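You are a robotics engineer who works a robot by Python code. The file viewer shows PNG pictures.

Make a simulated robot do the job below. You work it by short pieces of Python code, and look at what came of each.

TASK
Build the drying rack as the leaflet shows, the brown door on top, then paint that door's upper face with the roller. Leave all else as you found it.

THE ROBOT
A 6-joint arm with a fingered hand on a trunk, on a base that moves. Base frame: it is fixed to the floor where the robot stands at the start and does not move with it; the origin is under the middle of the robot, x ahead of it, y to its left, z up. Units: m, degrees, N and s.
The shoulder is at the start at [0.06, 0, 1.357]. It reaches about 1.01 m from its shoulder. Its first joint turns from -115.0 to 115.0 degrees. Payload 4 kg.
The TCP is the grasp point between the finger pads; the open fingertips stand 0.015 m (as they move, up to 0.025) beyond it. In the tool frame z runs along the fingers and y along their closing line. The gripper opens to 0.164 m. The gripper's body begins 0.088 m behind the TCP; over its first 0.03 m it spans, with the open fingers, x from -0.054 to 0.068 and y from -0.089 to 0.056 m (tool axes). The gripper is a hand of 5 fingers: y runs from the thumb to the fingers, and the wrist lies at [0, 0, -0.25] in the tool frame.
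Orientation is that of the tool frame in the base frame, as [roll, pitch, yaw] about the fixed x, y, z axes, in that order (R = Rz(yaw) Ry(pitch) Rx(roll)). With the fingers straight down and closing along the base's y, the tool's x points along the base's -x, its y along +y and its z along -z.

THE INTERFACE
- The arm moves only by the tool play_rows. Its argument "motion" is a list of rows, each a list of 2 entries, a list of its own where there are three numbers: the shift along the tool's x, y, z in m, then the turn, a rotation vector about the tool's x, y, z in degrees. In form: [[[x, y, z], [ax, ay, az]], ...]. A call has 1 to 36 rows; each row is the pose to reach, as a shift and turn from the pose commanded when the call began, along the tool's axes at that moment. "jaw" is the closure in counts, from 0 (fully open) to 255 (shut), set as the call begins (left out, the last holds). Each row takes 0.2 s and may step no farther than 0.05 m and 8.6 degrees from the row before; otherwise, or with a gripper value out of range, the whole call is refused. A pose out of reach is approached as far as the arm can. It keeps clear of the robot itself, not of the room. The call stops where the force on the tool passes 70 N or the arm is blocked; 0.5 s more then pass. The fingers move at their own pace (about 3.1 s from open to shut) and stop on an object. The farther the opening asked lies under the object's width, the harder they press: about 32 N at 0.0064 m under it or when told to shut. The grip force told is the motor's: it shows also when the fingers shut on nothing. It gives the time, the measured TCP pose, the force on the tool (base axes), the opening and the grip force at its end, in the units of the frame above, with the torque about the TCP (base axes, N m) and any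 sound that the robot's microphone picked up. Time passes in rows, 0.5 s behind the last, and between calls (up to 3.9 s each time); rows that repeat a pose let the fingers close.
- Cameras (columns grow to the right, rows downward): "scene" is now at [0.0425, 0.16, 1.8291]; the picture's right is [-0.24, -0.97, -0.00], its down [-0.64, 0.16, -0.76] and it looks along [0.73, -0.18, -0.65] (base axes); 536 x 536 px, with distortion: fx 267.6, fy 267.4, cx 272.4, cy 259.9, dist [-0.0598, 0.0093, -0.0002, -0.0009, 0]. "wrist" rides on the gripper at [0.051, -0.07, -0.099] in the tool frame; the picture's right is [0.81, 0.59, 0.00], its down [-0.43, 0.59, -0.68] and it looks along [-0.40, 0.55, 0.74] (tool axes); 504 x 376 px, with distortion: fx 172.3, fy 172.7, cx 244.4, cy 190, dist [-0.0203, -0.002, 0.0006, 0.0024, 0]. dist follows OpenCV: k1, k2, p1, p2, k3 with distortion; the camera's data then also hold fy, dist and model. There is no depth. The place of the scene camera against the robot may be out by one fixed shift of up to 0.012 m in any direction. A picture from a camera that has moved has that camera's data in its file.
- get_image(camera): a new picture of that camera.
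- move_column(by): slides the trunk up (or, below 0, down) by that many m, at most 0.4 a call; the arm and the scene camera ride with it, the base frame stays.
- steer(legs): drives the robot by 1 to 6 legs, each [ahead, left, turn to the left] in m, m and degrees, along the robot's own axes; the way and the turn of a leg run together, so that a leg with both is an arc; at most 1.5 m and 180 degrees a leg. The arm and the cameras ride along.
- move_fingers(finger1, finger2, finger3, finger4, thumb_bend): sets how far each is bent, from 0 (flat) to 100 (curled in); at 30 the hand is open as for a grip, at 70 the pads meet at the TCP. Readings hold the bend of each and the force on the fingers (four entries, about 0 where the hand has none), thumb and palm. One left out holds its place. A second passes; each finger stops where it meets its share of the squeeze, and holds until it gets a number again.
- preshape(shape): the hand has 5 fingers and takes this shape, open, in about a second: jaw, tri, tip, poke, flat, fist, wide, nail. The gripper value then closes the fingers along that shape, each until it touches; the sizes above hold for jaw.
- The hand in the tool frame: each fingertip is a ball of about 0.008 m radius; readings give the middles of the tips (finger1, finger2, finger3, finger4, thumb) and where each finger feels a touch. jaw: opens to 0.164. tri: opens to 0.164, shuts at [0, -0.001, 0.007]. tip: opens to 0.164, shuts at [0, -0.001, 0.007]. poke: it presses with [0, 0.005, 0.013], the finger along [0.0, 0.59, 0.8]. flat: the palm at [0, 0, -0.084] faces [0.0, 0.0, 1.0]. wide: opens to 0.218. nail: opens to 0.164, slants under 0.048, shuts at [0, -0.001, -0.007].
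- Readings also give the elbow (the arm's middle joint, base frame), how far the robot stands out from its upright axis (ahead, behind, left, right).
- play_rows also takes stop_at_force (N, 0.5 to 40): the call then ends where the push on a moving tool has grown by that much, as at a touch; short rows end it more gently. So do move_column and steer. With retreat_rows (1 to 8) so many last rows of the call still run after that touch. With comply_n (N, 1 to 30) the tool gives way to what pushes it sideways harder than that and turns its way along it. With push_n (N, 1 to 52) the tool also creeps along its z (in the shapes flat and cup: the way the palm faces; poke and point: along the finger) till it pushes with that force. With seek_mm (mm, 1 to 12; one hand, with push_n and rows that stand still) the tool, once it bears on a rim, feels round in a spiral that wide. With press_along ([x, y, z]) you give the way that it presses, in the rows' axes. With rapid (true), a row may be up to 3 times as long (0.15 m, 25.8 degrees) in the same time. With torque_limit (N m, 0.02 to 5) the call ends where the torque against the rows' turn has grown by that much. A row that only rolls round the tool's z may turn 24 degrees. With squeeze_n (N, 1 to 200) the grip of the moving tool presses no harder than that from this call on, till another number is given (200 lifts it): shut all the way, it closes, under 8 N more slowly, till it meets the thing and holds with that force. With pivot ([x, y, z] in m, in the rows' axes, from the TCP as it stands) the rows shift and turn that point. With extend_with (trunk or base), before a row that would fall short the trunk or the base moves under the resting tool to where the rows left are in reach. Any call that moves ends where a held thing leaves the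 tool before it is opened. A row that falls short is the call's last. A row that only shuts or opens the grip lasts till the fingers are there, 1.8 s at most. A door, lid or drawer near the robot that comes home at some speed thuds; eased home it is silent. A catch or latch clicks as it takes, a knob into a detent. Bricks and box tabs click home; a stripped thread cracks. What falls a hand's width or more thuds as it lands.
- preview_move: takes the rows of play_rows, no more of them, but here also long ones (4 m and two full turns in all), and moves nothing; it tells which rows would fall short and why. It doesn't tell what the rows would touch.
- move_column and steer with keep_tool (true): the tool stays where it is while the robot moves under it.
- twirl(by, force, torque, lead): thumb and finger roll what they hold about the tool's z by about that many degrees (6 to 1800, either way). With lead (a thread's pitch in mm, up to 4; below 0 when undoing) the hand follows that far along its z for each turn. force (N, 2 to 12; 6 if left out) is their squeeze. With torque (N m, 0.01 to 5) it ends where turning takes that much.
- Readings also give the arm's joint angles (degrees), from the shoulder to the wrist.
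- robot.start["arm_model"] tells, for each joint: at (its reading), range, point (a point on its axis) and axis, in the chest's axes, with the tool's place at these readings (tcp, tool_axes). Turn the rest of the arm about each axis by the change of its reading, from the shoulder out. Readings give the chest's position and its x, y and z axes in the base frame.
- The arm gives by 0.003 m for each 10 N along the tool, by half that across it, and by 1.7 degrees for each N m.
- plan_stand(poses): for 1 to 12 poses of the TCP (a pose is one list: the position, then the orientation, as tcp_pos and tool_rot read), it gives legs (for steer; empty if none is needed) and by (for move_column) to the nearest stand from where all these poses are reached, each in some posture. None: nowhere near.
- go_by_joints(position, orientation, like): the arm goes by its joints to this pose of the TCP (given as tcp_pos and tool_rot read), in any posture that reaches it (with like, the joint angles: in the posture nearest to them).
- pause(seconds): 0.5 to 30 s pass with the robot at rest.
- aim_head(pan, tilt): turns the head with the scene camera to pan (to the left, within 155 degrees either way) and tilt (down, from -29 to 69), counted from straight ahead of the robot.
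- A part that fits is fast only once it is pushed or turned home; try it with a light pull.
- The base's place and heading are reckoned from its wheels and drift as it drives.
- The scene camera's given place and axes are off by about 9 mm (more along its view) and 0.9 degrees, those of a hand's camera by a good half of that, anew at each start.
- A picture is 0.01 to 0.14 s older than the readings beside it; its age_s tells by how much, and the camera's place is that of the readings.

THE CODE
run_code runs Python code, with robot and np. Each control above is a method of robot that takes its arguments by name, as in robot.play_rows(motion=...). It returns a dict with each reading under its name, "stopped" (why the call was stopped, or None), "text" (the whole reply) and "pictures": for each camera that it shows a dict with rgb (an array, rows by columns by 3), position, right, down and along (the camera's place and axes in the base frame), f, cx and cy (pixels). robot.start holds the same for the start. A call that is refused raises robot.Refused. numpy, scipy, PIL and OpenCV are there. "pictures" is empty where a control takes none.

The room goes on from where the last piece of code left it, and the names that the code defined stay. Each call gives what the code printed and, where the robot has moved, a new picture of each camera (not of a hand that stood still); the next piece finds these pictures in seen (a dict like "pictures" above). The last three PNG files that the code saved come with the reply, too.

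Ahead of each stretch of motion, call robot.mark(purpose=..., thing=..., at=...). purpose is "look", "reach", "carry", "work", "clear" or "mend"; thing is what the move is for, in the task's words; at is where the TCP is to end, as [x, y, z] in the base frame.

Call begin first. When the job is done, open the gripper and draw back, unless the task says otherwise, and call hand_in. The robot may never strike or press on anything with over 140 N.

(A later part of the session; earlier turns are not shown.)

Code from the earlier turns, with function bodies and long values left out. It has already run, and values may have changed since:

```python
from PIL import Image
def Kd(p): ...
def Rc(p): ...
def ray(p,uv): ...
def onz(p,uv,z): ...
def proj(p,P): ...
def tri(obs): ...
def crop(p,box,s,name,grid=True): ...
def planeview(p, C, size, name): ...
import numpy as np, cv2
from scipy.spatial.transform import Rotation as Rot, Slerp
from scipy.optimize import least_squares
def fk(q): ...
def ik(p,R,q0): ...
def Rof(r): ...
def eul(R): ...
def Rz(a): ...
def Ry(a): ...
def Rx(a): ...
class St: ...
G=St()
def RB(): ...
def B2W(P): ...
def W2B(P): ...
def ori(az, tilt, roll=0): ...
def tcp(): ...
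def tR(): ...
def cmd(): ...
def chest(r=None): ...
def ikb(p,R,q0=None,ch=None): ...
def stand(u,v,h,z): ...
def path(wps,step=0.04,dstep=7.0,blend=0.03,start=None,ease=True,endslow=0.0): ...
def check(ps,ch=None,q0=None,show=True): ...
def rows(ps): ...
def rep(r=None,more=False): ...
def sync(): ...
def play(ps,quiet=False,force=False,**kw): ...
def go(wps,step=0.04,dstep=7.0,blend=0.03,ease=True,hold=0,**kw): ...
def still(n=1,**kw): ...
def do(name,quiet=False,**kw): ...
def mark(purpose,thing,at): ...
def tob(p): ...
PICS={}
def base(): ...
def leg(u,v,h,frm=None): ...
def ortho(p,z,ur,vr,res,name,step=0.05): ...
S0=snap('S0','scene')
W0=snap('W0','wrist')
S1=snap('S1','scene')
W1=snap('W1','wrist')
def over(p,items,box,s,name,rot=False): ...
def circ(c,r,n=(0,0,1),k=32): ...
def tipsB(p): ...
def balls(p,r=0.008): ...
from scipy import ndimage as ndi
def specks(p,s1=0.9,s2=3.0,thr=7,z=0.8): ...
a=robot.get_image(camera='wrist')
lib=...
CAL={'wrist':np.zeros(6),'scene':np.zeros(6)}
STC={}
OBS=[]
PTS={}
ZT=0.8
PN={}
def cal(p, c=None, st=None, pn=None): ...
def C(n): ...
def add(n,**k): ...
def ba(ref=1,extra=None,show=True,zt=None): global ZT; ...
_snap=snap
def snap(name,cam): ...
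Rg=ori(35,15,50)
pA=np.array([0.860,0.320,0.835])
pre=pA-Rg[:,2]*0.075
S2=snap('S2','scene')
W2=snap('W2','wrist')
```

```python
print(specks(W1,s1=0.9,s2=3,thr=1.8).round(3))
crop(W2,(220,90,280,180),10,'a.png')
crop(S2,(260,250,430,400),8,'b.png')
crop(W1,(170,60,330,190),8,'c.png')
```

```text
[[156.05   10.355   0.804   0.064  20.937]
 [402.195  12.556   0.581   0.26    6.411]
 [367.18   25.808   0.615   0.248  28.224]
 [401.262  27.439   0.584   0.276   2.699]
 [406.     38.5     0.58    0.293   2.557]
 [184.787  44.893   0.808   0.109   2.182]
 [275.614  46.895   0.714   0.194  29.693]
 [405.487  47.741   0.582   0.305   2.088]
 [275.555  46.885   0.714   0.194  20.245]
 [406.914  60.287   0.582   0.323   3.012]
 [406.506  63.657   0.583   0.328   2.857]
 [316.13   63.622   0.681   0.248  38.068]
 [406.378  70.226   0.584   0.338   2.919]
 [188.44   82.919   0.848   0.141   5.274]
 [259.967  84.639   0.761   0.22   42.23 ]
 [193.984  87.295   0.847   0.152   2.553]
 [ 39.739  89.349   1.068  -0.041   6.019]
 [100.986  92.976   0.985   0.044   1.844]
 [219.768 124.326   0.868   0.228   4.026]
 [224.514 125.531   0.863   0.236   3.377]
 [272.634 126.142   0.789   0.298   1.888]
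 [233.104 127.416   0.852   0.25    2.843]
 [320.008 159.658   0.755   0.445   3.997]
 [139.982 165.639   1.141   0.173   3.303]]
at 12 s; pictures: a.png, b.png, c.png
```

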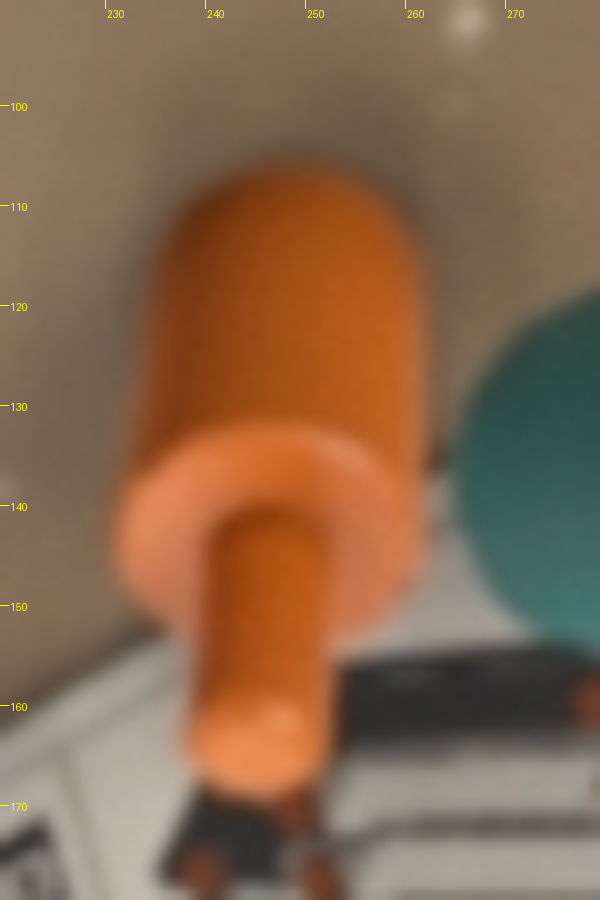

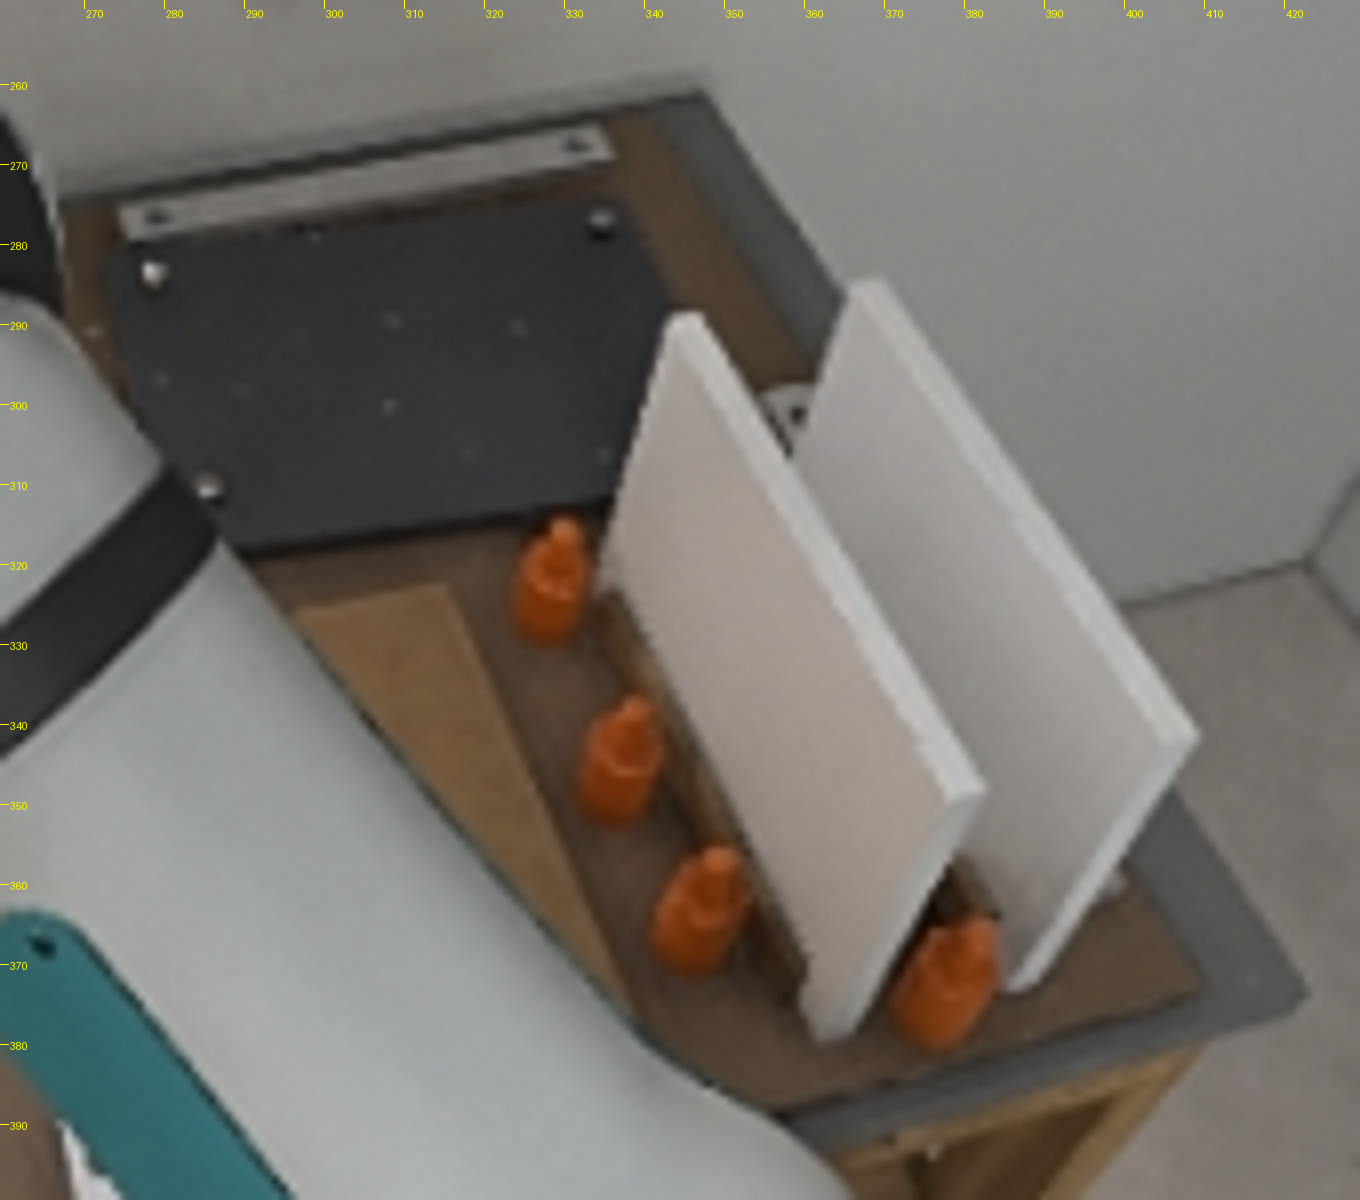

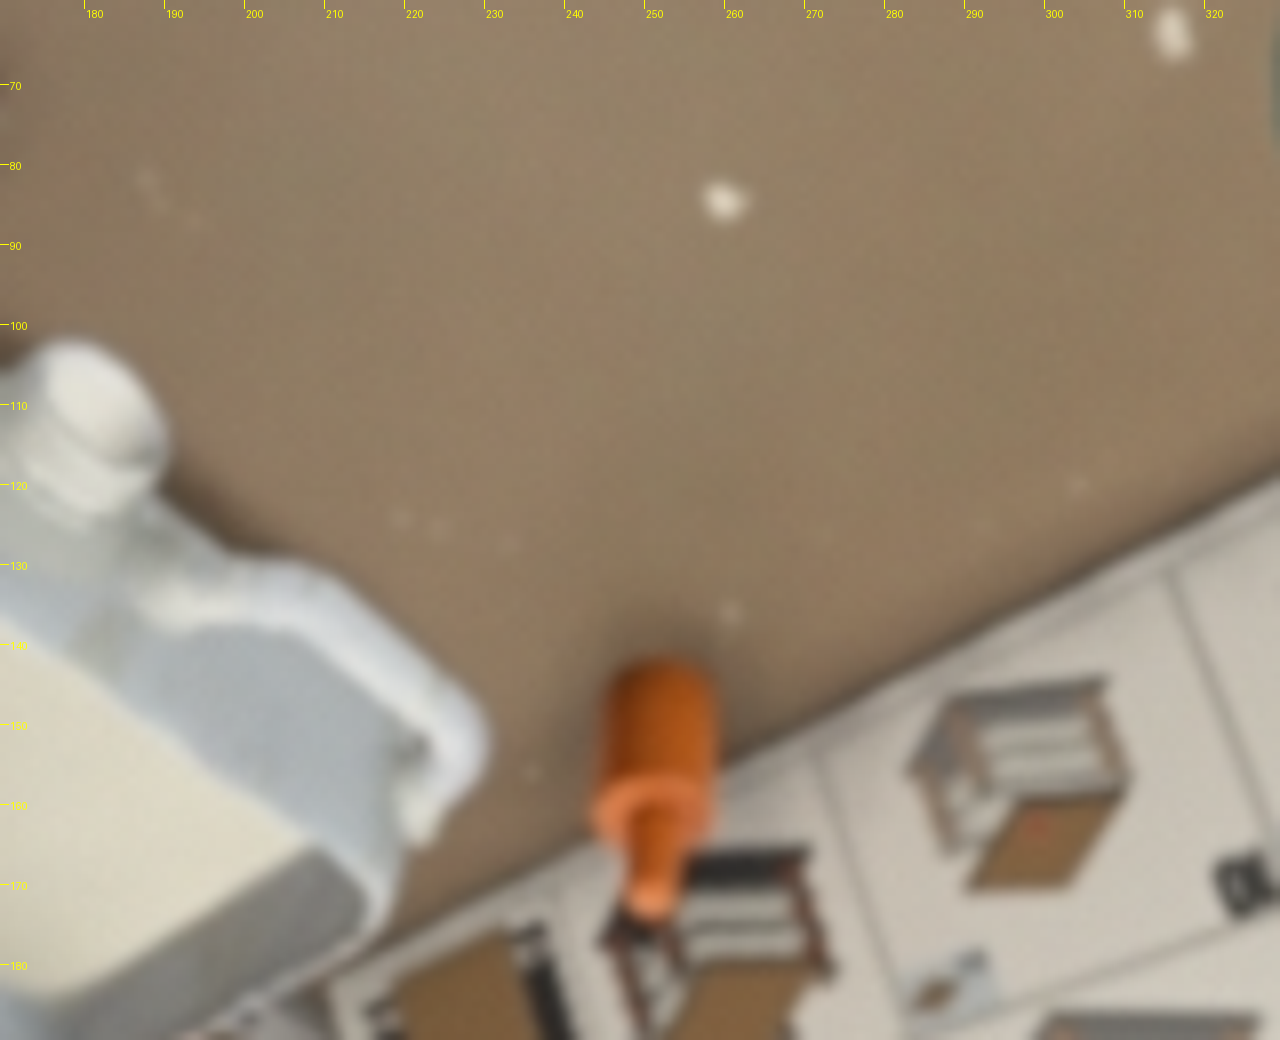

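```python
add('W1',t7=(219.6,124.3),t8=(224.3,125.5),t9=(233.1,127.4),t10=(260.7,135.9),t11=(304.5,120),t12=(292.3,125.2),t13=(272.6,126.1),Atop=(251,171.8),Ash=(251.3,161))
add('W2',t7=(177.9,61.4),t8=(188.5,65.5),t9=(207.3,69.7),t10=(266.2,91.4),t11=(367.1,44.9),t12=(336.5,61.4),t13=(292.2,65.3),Atop=(245.2,164.2),Ash=(246.4,143.3))
add('S1',t10=(171.6,359.5))
sp=specks(S2,thr=4)
for nm in('t1','t2','t3','t4','t5'):
    e=proj(C('S2'),PTS[nm])[0]; i=np.linalg.norm(sp[:,:2]-e,axis=1).argmin(); add('S2',**{nm:sp[i,:2]})
add('S2',pFL=(278.7,283.3),pFR=(334.5,277.3),pNL=(285.5,310.3),q1=(308.3,289.4),q2=(308.1,300.1),q3=(324.2,290.3),w1f=(345,289.2),w1n=(380,348.5),w2f=(367.5,285),w2n=(407,342),Btop=(330,315.3),Ctop=(338.8,337.8),Dtop=(349.4,356.6),Etop=(381.7,365.3),h3l=(279,276.5),h3r=(331.5,267.6),dFR=(315,322.5),cFR=(423,373.5),cBR=(347.5,261))
add('S0',pFL=(252.5,271.3),pFR=(297,262),pNL=(259.8,290.8),q1=(277,273.7),q2=(277.4,282),q3=(289.7,273),w1f=(303.6,268),w1n=(330.3,306),w2f=(320.5,263),w2n=(349,299),Btop=(295,290.2),Ctop=(302.8,305),Dtop=(311.4,317),Etop=(335.3,320.3),h3l=(252.3,265.8),h3r=(294.3,254.8),cBR=(307,248.5))
# nominal wrist mount in the tool frame
Wn=dict(W0); Wn['position']=np.array([0.051,-0.070,-0.099])
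Rn=Rot.from_matrix([PICS[n]['tR'].T@Rc(PICS[n]) for n in('W0','W1','W2')]).mean().as_matrix(); Wn['right'],Wn['down'],Wn['along']=Rn.T
print([PICS[n]['tR'].T@(PICS[n]['position']-PICS[n]['tcp']) for n in('W0','W1','W2')])
def fing(ang,r,z): return np.array([r*np.sin(np.radians(ang)),r*np.cos(np.radians(ang)),z])
def extra(cw,cs):
    q=cal(Wn,cw); res=[]
    for r,obs in((0.090,[(36,(340,214.3)),(-36,(237.6,250.6)),(-108,(133,213.7))]),(0.044,[(36,(292.5,199.2)),(-36,(237.3,225.3)),(-108,(181,198.7)),(108,(282.3,137))])):
        O=np.array([o[1] for o in obs]); d=np.array([0.003,-0.003])
        f=lambda d:(proj(q,[fing(a,r+d[0],0.007+d[1]) for a,_ in obs])-O).ravel()
        e=f(d); J=np.c_[(f(d+[1e-4,0])-e)/1e-4,(f(d+[0,1e-4])-e)/1e-4]
        A=np.r_[J/0.7,np.eye(2)/0.003]; b=np.r_[e/0.7,0,0]; dd=np.linalg.lstsq(A,-b,rcond=None)[0]; res.append(b+A@dd); extra.d=d+dd
    res.append([(proj(q,fing(-36,0.047,-0.075))[0,0]-234.9)/0.7])
    return np.concatenate(res)
ba(extra=extra); print(extra(CAL['wrist'],0).round(1),extra.d)
for k,v in PTS.items(): print(k,v)
```

```text
[array([ 0.0513, -0.069 , -0.0971]), array([ 0.053 , -0.0715, -0.0964]), array([ 0.0497, -0.0695, -0.0972])]
wrist [ 3.8 -3.1  4.9] [-0.02  0.9  -0.29] sd [0.5 1.4 3. ] scene [ 5.9  5.6 -7.6] [-0.42 -0.35 -0.68] ZT 0.7903 +- 0.0028 {0: array([-2.5, -4.2, -0.3])}
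S0 34 rms 0.25 []
S1 16 rms 0.20 []
S2 23 rms 0.11 []
W0 7 rms 0.23 []
W1 17 rms 0.13 []
W2 9 rms 0.07 []
[-0.  -0.5  0.4  0.9  0.2 -0.5  0.2 -1.   0.5  0.5  0.1 -1.8 -0.8  0.7 -0.1  0.3  0.4  0.2  0.1] [ 0.0041 -0.0025]
Atop [0.8537 0.3262 0.8629]
Jtop [1.1284 0.3459 0.864 ]
dFL [ 0.8339 -0.031   0.8297]
dFR [ 0.8329 -0.2273  0.826 ]
dNL [ 0.5938 -0.031   0.8228]
dNR [ 0.5951 -0.2278  0.8238]
h1f [ 0.8753 -0.0045  0.8105]
h1n [ 0.6183 -0.0071  0.8044]
h2n [0.8739 0.0629 0.8025]
lbT [1.0386 0.5064 1.0542]
lfT [0.613  0.5081 1.0563]
t1 [0.7584 0.2283 0.7903]
t2 [0.7114 0.2014 0.7902]
t3 [0.6769 0.2562 0.7903]
t4 [0.6103 0.2551 0.7903]
t5 [0.7143 0.1363 0.7903]
t6 [0.8046 0.0709 0.7903]
Ash [0.8555 0.3275 0.8313]
Btop [ 0.834  -0.2844  0.854 ]
Ctop [ 0.7275 -0.2721  0.8668]
Dtop [ 0.652  -0.2768  0.8681]
Etop [ 0.5996 -0.3681  0.8638]
cBR [ 1.1732 -0.5312  0.7894]
h3l [ 1.1106 -0.1553  0.8236]
h3r [ 1.127  -0.4211  0.8086]
pFL [ 1.0875 -0.1482  0.8043]
pFR [ 1.0494 -0.4008  0.8227]
pNL [ 0.9159 -0.1312  0.8277]
q1 [ 1.0316 -0.2715  0.7926]
q2 [ 0.9791 -0.2529  0.7843]
q3 [ 1.0049 -0.3363  0.799 ]
t10 [0.8193 0.3131 0.7903]
t11 [0.7313 0.3338 0.7903]
t12 [0.755  0.3305 0.7903]
t13 [0.7869 0.3085 0.7902]
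t7 [0.867  0.2375 0.7903]
t8 [0.8621 0.2461 0.7903]
t9 [0.851  0.2602 0.7903]
w1f [ 0.8414 -0.3235  0.9832]
w1n [ 0.6014 -0.3246  0.982 ]
w2f [ 0.8401 -0.4113  0.9855]
w2n [ 0.5929 -0.4039  0.9992]
at 12 s; pictures: none, as the robot has not moved
```

```python
lib=r'''
SP=dict(R=0.016,H=0.043,r=0.0065,h=0.073)
def ocontour(p,box):
    a=p['rgb'][box[1]:box[3],box[0]:box[2]].astype(np.float32); a=cv2.resize(a,None,fx=4,fy=4,interpolation=cv2.INTER_CUBIC)
    o=(a[...,0]-a[...,1])/(a[...,0]+25)
    m=(o>0.285).astype(np.uint8); cs,_=cv2.findContours(m,cv2.RETR_EXTERNAL,cv2.CHAIN_APPROX_NONE)
    cs=[c.reshape(-1,2) for c in cs if len(c)>40]
    if not cs: return np.zeros((0,2)),np.zeros(0,bool)
    c=np.concatenate(cs)[::3]
    teal=cv2.dilate(((a[...,1]-a[...,0])>8).astype(np.uint8),np.ones((25,25),np.uint8))
    ok=(teal[c[:,1],c[:,0]]==0)&(c.min(1)>1)&(c[:,0]<a.shape[1]-2)&(c[:,1]<a.shape[0]-2)
    return (c+0.5)/4-0.5+box[:2],ok
def sdpoly(H,X):
    A=H; B=np.roll(H,-1,0); E=B-A; L=np.linalg.norm(E,axis=1); k=L>1e-6; N=np.c_[E[:,1],-E[:,0]][k]/L[k,None]; A=A[k]
    if ((H.mean(0)-A)*N).sum(1).mean()>0: N=-N
    return (X@N.T-(A*N).sum(1)).max(1)
def hull(uv):
    from scipy.spatial import ConvexHull
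    return uv[ConvexHull(uv).vertices]
def spparts(b,ax=(0,0,1),S=None):
    S=S or SP; ax=np.array(ax,float); ax/=np.linalg.norm(ax); b=np.array(b)
    return [[circ(b,S['R'],ax),circ(b+ax*S['H'],S['R'],ax)],[circ(b+ax*S['H'],S['r'],ax),circ(b+ax*(S['h']-0.002),S['r'],ax),circ(b+ax*S['h'],S['r']-0.002,ax)]]
def spsd(p,X,b,ax=(0,0,1),S=None):
    return np.min([sdpoly(hull(proj(p,np.concatenate(c))),X) for c in spparts(b,ax,S)],0)
def spdraw(b,ax=(0,0,1),col=(0,255,0)): return [(c,col) for cc in spparts(b,ax) for c in cc]
def spbox(p,b,ax=(0,0,1),m=12):
    uv=proj(p,np.concatenate([c for cc in spparts(b,ax) for c in cc])); h,w=p['rgb'].shape[:2]
    return (int(max(0,uv[:,0].min()-m)),int(max(0,uv[:,1].min()-m)),int(min(w,uv[:,0].max()+m)),int(min(h,uv[:,1].max()+m)))
def fitsp(ps,b0,freez=False,name='a.png',m=12):
    b=np.array(b0,float)
    for it,lim in enumerate((m,4,2)):
        D=[]
        for p in ps:
            X,ok=ocontour(p,spbox(p,b,m=m)); X=X[ok]; X=X[np.abs(spsd(p,X,b))<lim]; D.append((p,X))
        mk=lambda x:np.array([x[0],x[1],x[2] if freez else b0[2]])
        s=least_squares(lambda x:np.concatenate([spsd(p,X,mk(x)) for p,X in D]+[[(x[2]-b0[2])*10]]),b,loss='soft_l1',f_scale=0.5,x_scale=1e-3,diff_step=1e-5); b=mk(s.x)
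    print('spacer',b.round(4),'rms %.2f n %d'%(np.sqrt((s.fun**2).mean()),len(s.fun)))
    if name: side([over(p,spdraw(b),spbox(p,b,m=20),5,None) for p in ps],name)
    return b
def side(ims,name):
    W=sum(i.width for i in ims);H=max(i.height for i in ims);o=Image.new('RGB',(W,H));x=0
    for i in ims: o.paste(i,(x,0));x+=i.width
    o.save(name)
'''
exec(lib); open('lib4.py','w').write(lib)
b=np.array([0.855,0.327,ZT]); D=[]
for n in('W1','W2'):
    p=C(n); X,ok=ocontour(p,spbox(p,b,m=4)); X=X[ok]; X=X[np.abs(spsd(p,X,b))<2.5]; D.append((p,X))
f=lambda x:np.concatenate([spsd(p,X,[x[0],x[1],ZT],S=dict(R=x[2],H=x[3],r=x[4],h=x[5])) for p,X in D])
s=least_squares(f,[.855,.327,.016,.043,.0065,.073],loss='soft_l1',f_scale=0.3,x_scale=1e-3,diff_step=1e-5); print(s.x,np.sqrt((s.fun**2).mean()))
SP=dict(R=s.x[2],H=s.x[3],r=s.x[4],h=s.x[5])
bA=fitsp([C('W1'),C('W2')],b,m=5)
```

```text
[0.8543 0.3266 0.0163 0.0434 0.0068 0.075 ] 0.4630754744593988
spacer [0.8543 0.3266 0.7903] rms 0.49 n 292
at 12 s; pictures: a.png
```

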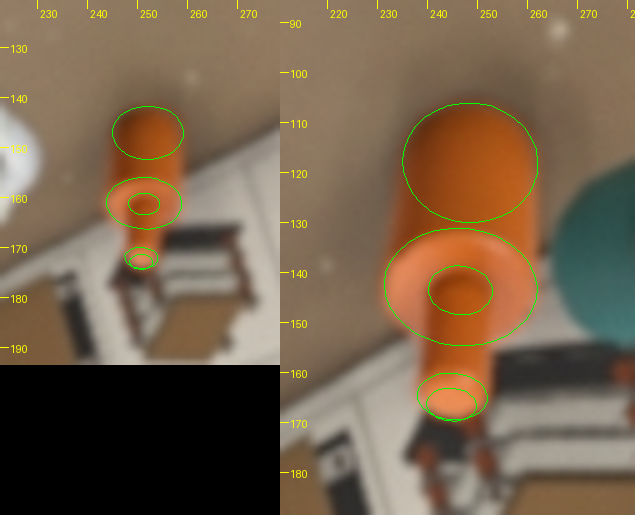

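```python
SP=dict(R=0.016,H=0.042,r=0.0063,h=0.074)
pg=bA+[0,0,0.030]-Rg[:,2]*0.007
mark('reach','spacer',pg)
go([(pg+[0,0,0.035]-Rg[:,2]*0.005,Rg),(pg,Rg)],step=0.02,blend=0.01,jaw=158)
W3=snap('W3','wrist'); fitsp([C('W3')],bA)
print(W3['tR'].T@(W3['position']-W3['tcp']))
```

```text
t 13.8 tcp [0.8508 0.3248 0.826 ] d [-2.  -0.8 -1. ] F [-0.4 -1.1 -1.1] T [ 0.02 -0.02  0.02] w 0.0612 gf 0.0 ff [0.1, 0.0, 0.0, 0.0, 0.1, 0.1] stop None
    joints allow a turn about the tool's z of: [220.0, -120.0]
spacer [0.8529 0.3265 0.7903] rms 0.51 n 233
[ 0.05   -0.0702 -0.0975]
at 14 s; pictures: scene, wrist, a.png
```

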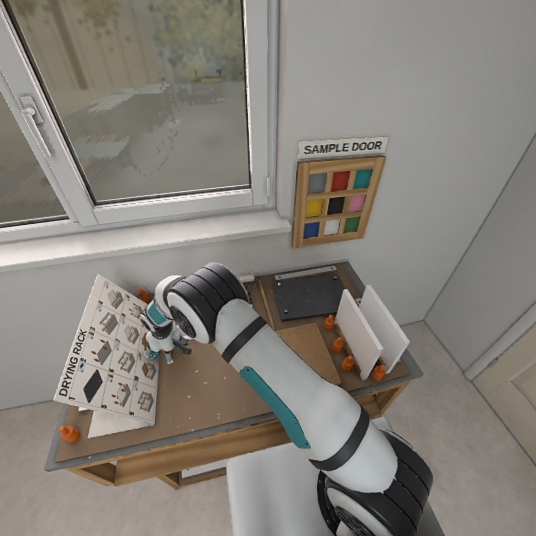

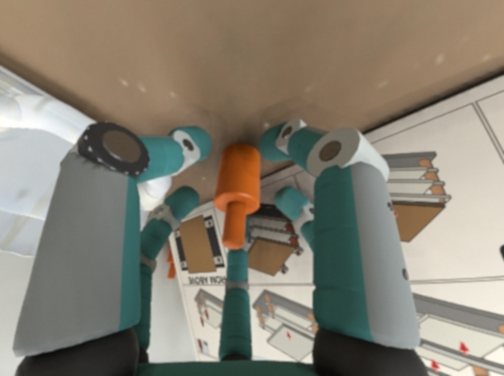

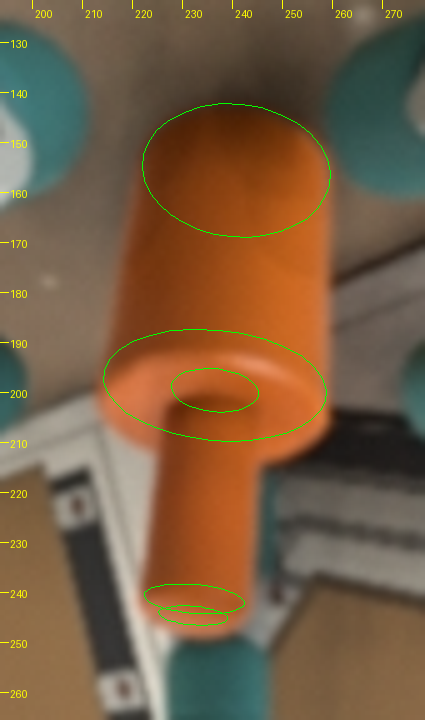

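```python
still(3,jaw=255,squeeze_n=18); rep(more=True)
W4=snap('W4','wrist')
print(specks(W3,s1=2,s2=6,thr=3).round(3))
side([crop(W3,(190,120,290,260),6,'x.png'),crop(W4,(190,120,290,260),6,'x.png')],'a.png')
```

```text
t 15.7 tcp [0.8507 0.3248 0.8262] d [-2.1 -0.8 -0.8] F [-0.3 -0.2 -0.1] T [0.   0.02 0.01] w 0.024 gf 18.4 ff [16.1, 15.7, 17.7, 15.8, 18.6, 0.1] stop None
    mean force: [0.02, -0.11, 0.34]
    touch: [[0.0163, -0.0052, 0.0081], [0.0097, 0.0146, 0.0059], [-0.0103, 0.0136, 0.0061], [-0.0134, -0.0038, 0.006], [0.0001, -0.014, 0.007]]
    joints allow a turn about the tool's z of: [220.0, -120.0]
t 15.7 tcp [0.8507 0.3248 0.8262] d [-2.1 -0.8 -0.8] F [-0.3 -0.2 -0.1] T [0.   0.02 0.01] w 0.024 gf 18.4 ff [16.1, 15.7, 17.7, 15.8, 18.6, 0.1] stop None
    mean force: [0.02, -0.11, 0.34]
    bend: [63.0, 63.0, 63.0, 64.0, 64.0]
    fingertips: [[0.02, -0.0059, 0.007], [0.0126, 0.018, 0.0064], [-0.0114, 0.019, 0.0071], [-0.0188, -0.0056, 0.0071], [-0.0004, -0.0191, 0.0062]]
    touch: [[0.0163, -0.0052, 0.0081], [0.0097, 0.0146, 0.0059], [-0.0103, 0.0136, 0.0061], [-0.0134, -0.0038, 0.006], [0.0001, -0.014, 0.007]]
    joint angles: [-37.2, 59.1, 0.0, 81.0, -1.6, 24.7, -46.3]
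    joints allow a turn about the tool's z of: [220.0, -120.0]
    robot x, y, heading: [0.2569, -0.0447, 7.8]
    chest position: [0.2577, -0.0414, 1.2071]
[[464.806  38.903   0.725   0.324   3.024]
 [439.366  58.496   0.734   0.327  11.523]
 [124.183  82.476   0.864   0.232  12.894]
 [382.634  83.334   0.756   0.323   5.875]
 [141.964  88.357   0.859   0.24   10.473]
 [309.289  88.192   0.787   0.302   5.833]
 [171.875  94.099   0.848   0.254   8.908]
 [400.952  89.867   0.75    0.333   3.17 ]
 [203.325 177.923   0.901   0.317   6.27 ]]
at 16 s; pictures: scene, wrist, x.png, a.png
```

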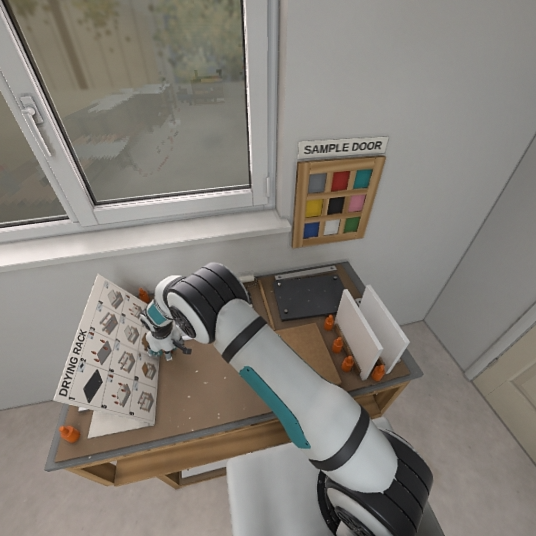

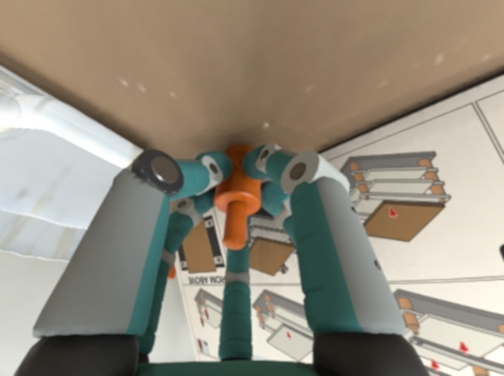

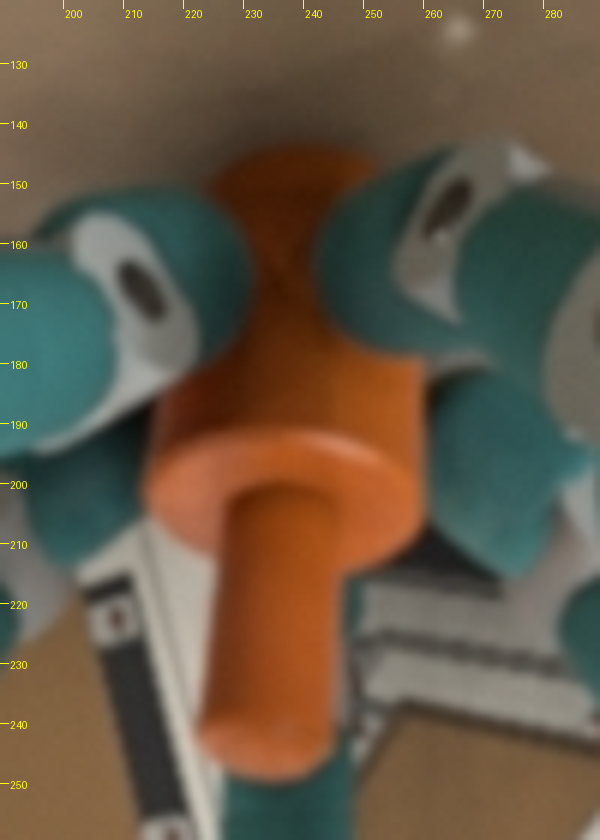

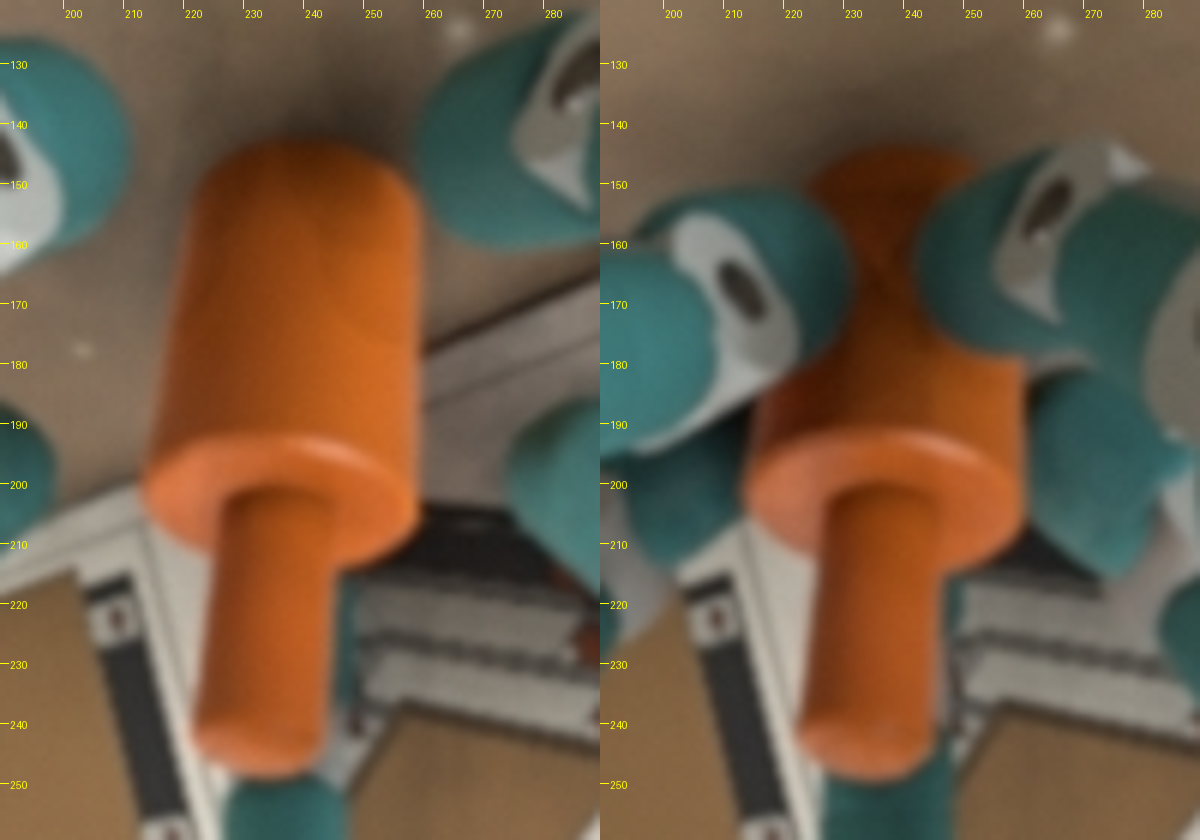

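```python
add('W3',t7=(124.18,82.48),t8=(141.96,88.36),t9=(171.88,94.1),t10=(265.9,124.5),t11=(439.37,58.5),t12=(382.63,83.33),t13=(309.29,88.19),t14=(203.3,177.9),t15=(464.8,38.9),Ash=(236.1,203),Atop=(232.7,244.5))
add('W2',t14=(219.7,138.6),t15=(394.7,42))
add('W1',t14=(236,155.8))
ba(extra=extra)
print(PTS['Ash'],PTS['Atop'])
p=C('S2')
pins=onz(p,[(278.7,283.3),(334.5,277.3),(285.5,310.3)],0.81); print(pins, np.linalg.norm(pins[0]-pins[1]),np.linalg.norm(pins[0]-pins[2]))
h=onz(p,[(279,276.5),(331.5,267.6)],0.80); print(h,np.linalg.norm(h[0]-h[1]))
h=onz(C('S1'),[(272,394),(256,327)],0.80); print(h,np.linalg.norm(h[0]-h[1]))
# sample-door board and wall
print(tri([(C('S0'),(260.5,241)),(C('S2'),(293.5,247.5))]),tri([(C('S0'),(317.5,228)),(C('S2'),(365,236))]))
ortho(p,0.80,(0.55,1.25),(-0.58,0.1),0.0007,'a.png')
```

```text
wrist [ 3.3 -3.1  4.3] [ 0.    1.09 -0.23] sd [0.5 1.4 2.9] scene [ 5.1  4.9 -5.5] [-0.51 -0.33 -0.75] ZT 0.7916 +- 0.0025 {0: array([-1.2, -4.1, -0.3])}
S0 34 rms 0.25 []
S1 16 rms 0.21 []
S2 23 rms 0.11 []
W0 7 rms 0.26 []
W1 18 rms 0.19 []
W2 11 rms 5.21 [('t15', array([-15.1,  -8.4]))]
W3 11 rms 0.37 []
[0.8505 0.3234 0.8373] [0.851  0.3242 0.8652]
[[ 1.0807 -0.1464  0.81  ]
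 [ 1.0598 -0.4065  0.81  ]
 [ 0.9281 -0.1358  0.81  ]] 0.26096264526939555 0.15300415087446473
[[ 1.1318 -0.1611  0.8   ]
 [ 1.1339 -0.4243  0.8   ]] 0.26322708375384074
[[ 0.6201 -0.0075  0.8   ]
 [ 0.8824 -0.0054  0.8   ]] 0.26232730634000867
(array([ 1.0438, -0.1872,  1.0353]), [array([ 0.5, -0.3]), array([-0.7,  0.3])]) (array([ 1.1219, -0.5523,  0.9737]), [array([ 0.1, -0.6]), array([-0.1,  0.7])])
at 16 s; pictures: a.png
```

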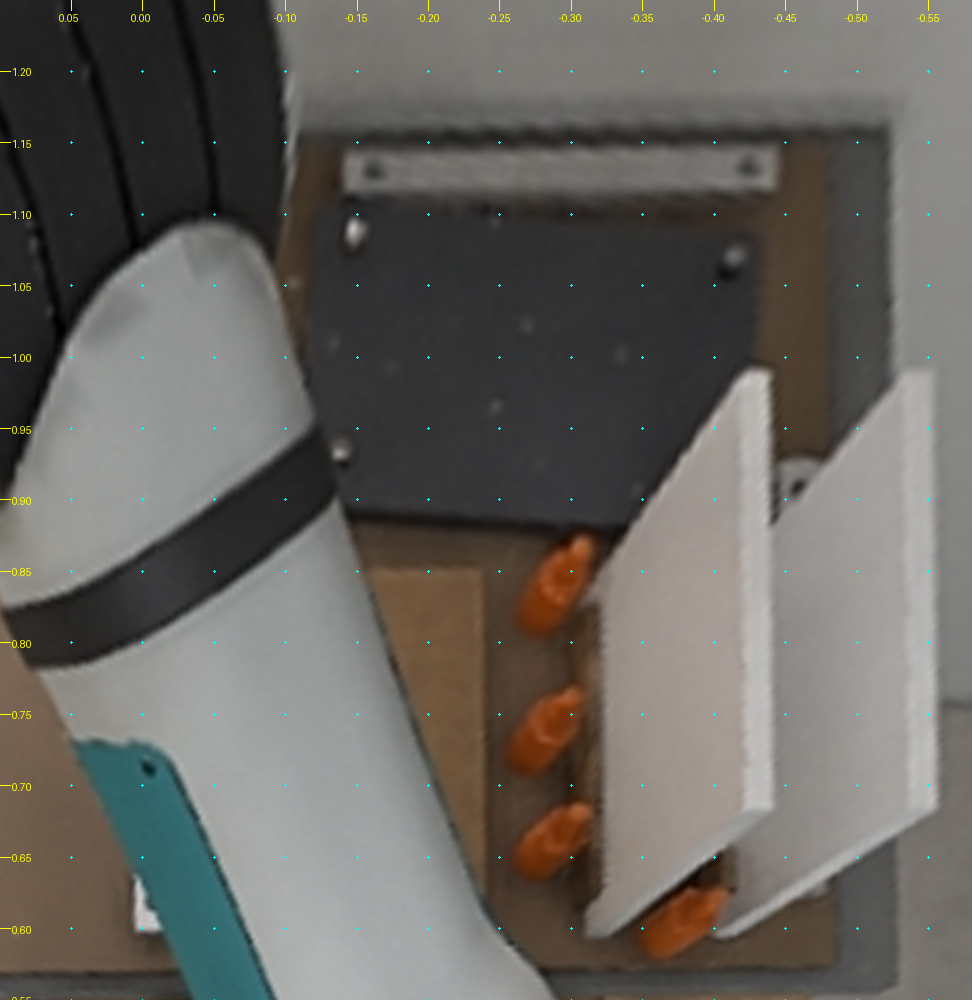

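```python
OBS[:]=[o for o in OBS if o[1]!='t15']; ba(extra=extra,show=False)
b=np.array([0.851,0.324,ZT]); D=[]
for n in('W1','W2','W3'):
    p=C(n); X,ok=ocontour(p,spbox(p,b,m=6)); X=X[ok]; X=X[np.abs(spsd(p,X,b))<4]; D.append((p,X))
f=lambda x:np.concatenate([spsd(p,X,[x[0],x[1],ZT],S=dict(R=x[2],H=x[3],r=x[4],h=x[5])) for p,X in D])
s=least_squares(f,[.851,.324,.016,.043,.0065,.073],loss='soft_l1',f_scale=0.3,x_scale=1e-3,diff_step=1e-5); print(ZT,s.x,np.sqrt((s.fun**2).mean()))
SP=dict(R=s.x[2],H=s.x[3],r=s.x[4],h=s.x[5]); bA=np.array([s.x[0],s.x[1],ZT])
p=C('W3'); bc=Rc(p).T@(bA-p['position']); ac=Rc(p).T@[0,0,1]; print('in camera',bc,ac)
bt=tR().T@(bA-tcp()); print('in tool',bt)
Rp=ori(-5,15,50); hov=np.array([1.081,-0.146,0.81+0.045])-Rp@bt
ps=path([((0.845,0.30,0.93),None),((0.95,0.02,0.96),ori(10,15,50)),(hov+[-0.005,0,0.03],Rp),(hov,Rp)],blend=0.04); check(ps)
mark('carry','spacer',hov)
play(ps)
W5=snap('W5','wrist'); S5=snap('S5','scene'); p=C('W5')
over(p,[(x,(0,255,0)) for x in pins]+spdraw(p['position']+Rc(p)@bc,Rc(p)@ac),(150,40,350,270),6,'a.png')
```

```text
0.7917471698049804 [0.8526 0.3256 0.0161 0.0444 0.0065 0.0738] 0.4806108351125109
in camera [-0.0031 -0.0277  0.1451] [-0.0585  0.8389 -0.5412]
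in tool [ 0.0052 -0.0048  0.0338]
n 19 maxerr 0.0 qmin [-37.  40.   0.  52.  -1.  25. -52.] qmax [  5.  68.   0.  95.   1.  45. -48.] end [  5.  68.   0.  52.   0.  44. -50.] dq 8
t 19.9 tcp [ 1.079  -0.1462  0.8899] d [-0.1 -0.7  0.4] F [-0.2  0.2  0. ] T [-0.02  0.    0.05] w 0.024 gf 18.4 ff [16.1, 15.7, 17.6, 17.5, 17.2, 0.0] stop None
    touch: [[0.0155, -0.0052, 0.008], [0.0101, 0.0134, 0.0068], [-0.0103, 0.0143, 0.0062], [-0.0154, -0.004, 0.0068], [-0.0012, -0.0137, 0.0073]]
    joints allow a turn about the tool's z of: [220.0, -120.0]
at 20 s; pictures: scene, wrist, a.png
```

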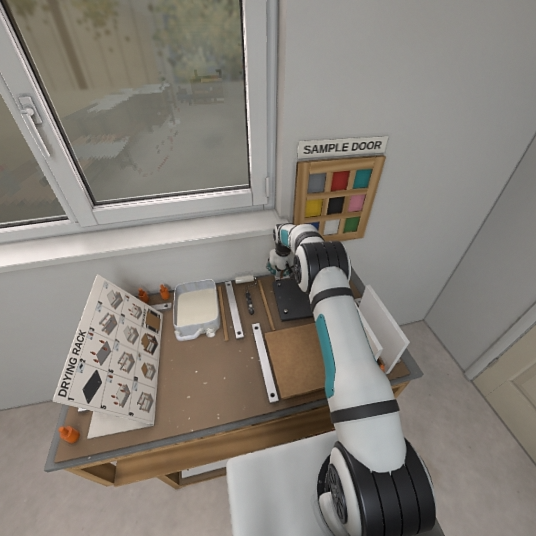

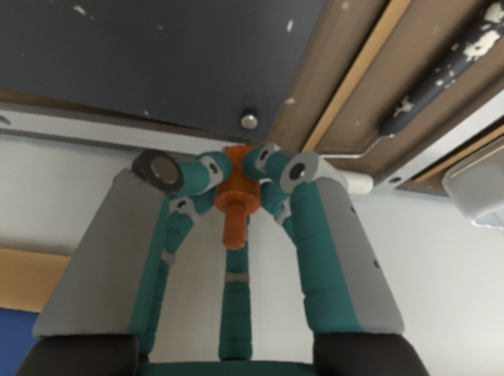

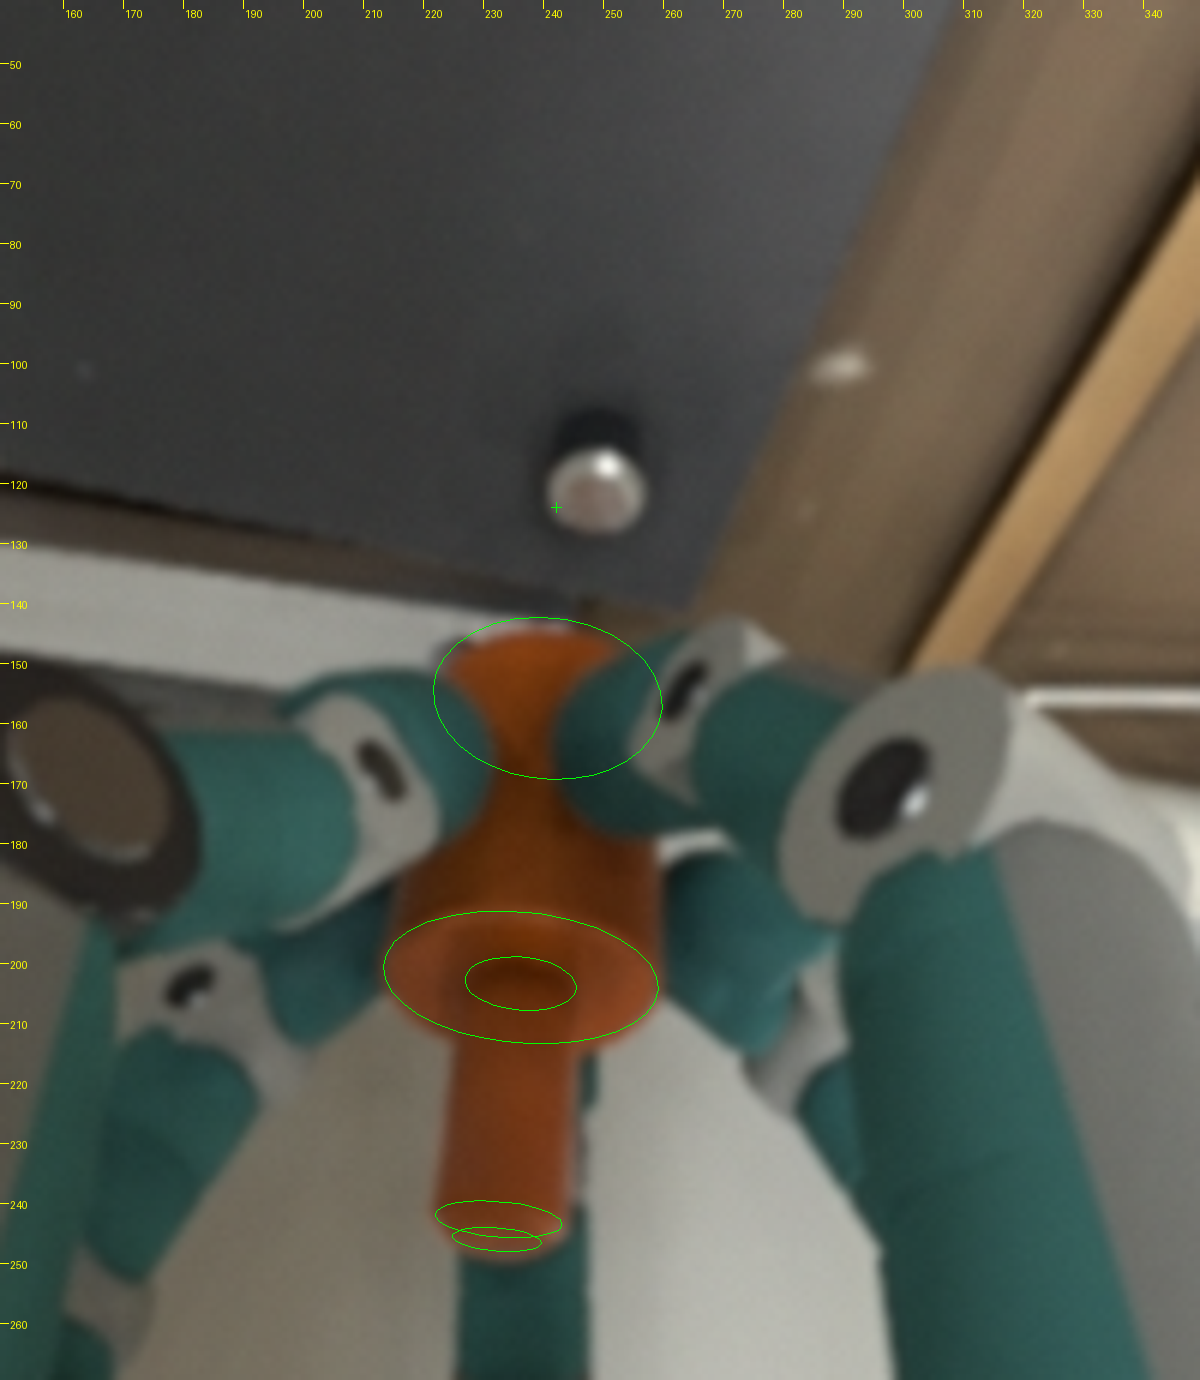

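```python
over(p,[(PTS[k],(0,255,0)) for k in('q1','q2','q3','h3l','h3r')],(0,0,504,220),3,'a.png')
print(specks(W5,s1=1.5,s2=5,thr=3).round(3))
crop(S5,(165,265,320,350),10,'b.png')
print(specks(S2,thr=2.5).round(3))
```

```text
[[ 79.545   9.322   1.016  -0.28   46.272]
 [289.427  25.41    1.004  -0.131  53.212]
 [159.925  26.953   1.019  -0.223  12.883]
 [306.899  25.964   1.002  -0.119   3.001]
 [ 22.226  53.758   1.052  -0.353   4.32 ]
 [163.622 101.16    1.079  -0.234   3.436]
 [191.718 123.006   1.1    -0.208   3.113]]
[[228.124 285.152   1.155   0.071   2.918]
 [308.639 289.639   1.041  -0.274   5.607]
 [324.331 290.561   1.019  -0.34    4.461]
 [289.779 298.338   1.013  -0.178   3.066]
 [308.118 300.217   0.983  -0.251   7.25 ]
 [318.353 306.088   0.942  -0.282   2.854]
 [196.354 371.      0.775   0.228  23.223]
 [224.424 377.44    0.73    0.136  14.533]
 [253.695 375.475   0.713   0.04    3.447]
 [165.171 377.627   0.775   0.332   2.916]
 [204.989 382.437   0.728   0.201  15.736]
 [188.45  396.229   0.694   0.256  23.123]
 [243.562 407.63    0.619   0.09    4.528]
 [183.442 409.475   0.656   0.272   3.394]
 [218.151 413.697   0.619   0.169  14.57 ]
 [218.194 417.248   0.609   0.17   15.006]
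 [189.132 417.73    0.628   0.256  15.272]
 [169.768 419.108   0.637   0.313   2.804]
 [177.754 425.948   0.612   0.29    6.737]]
at 20 s; pictures: a.png, b.png
```

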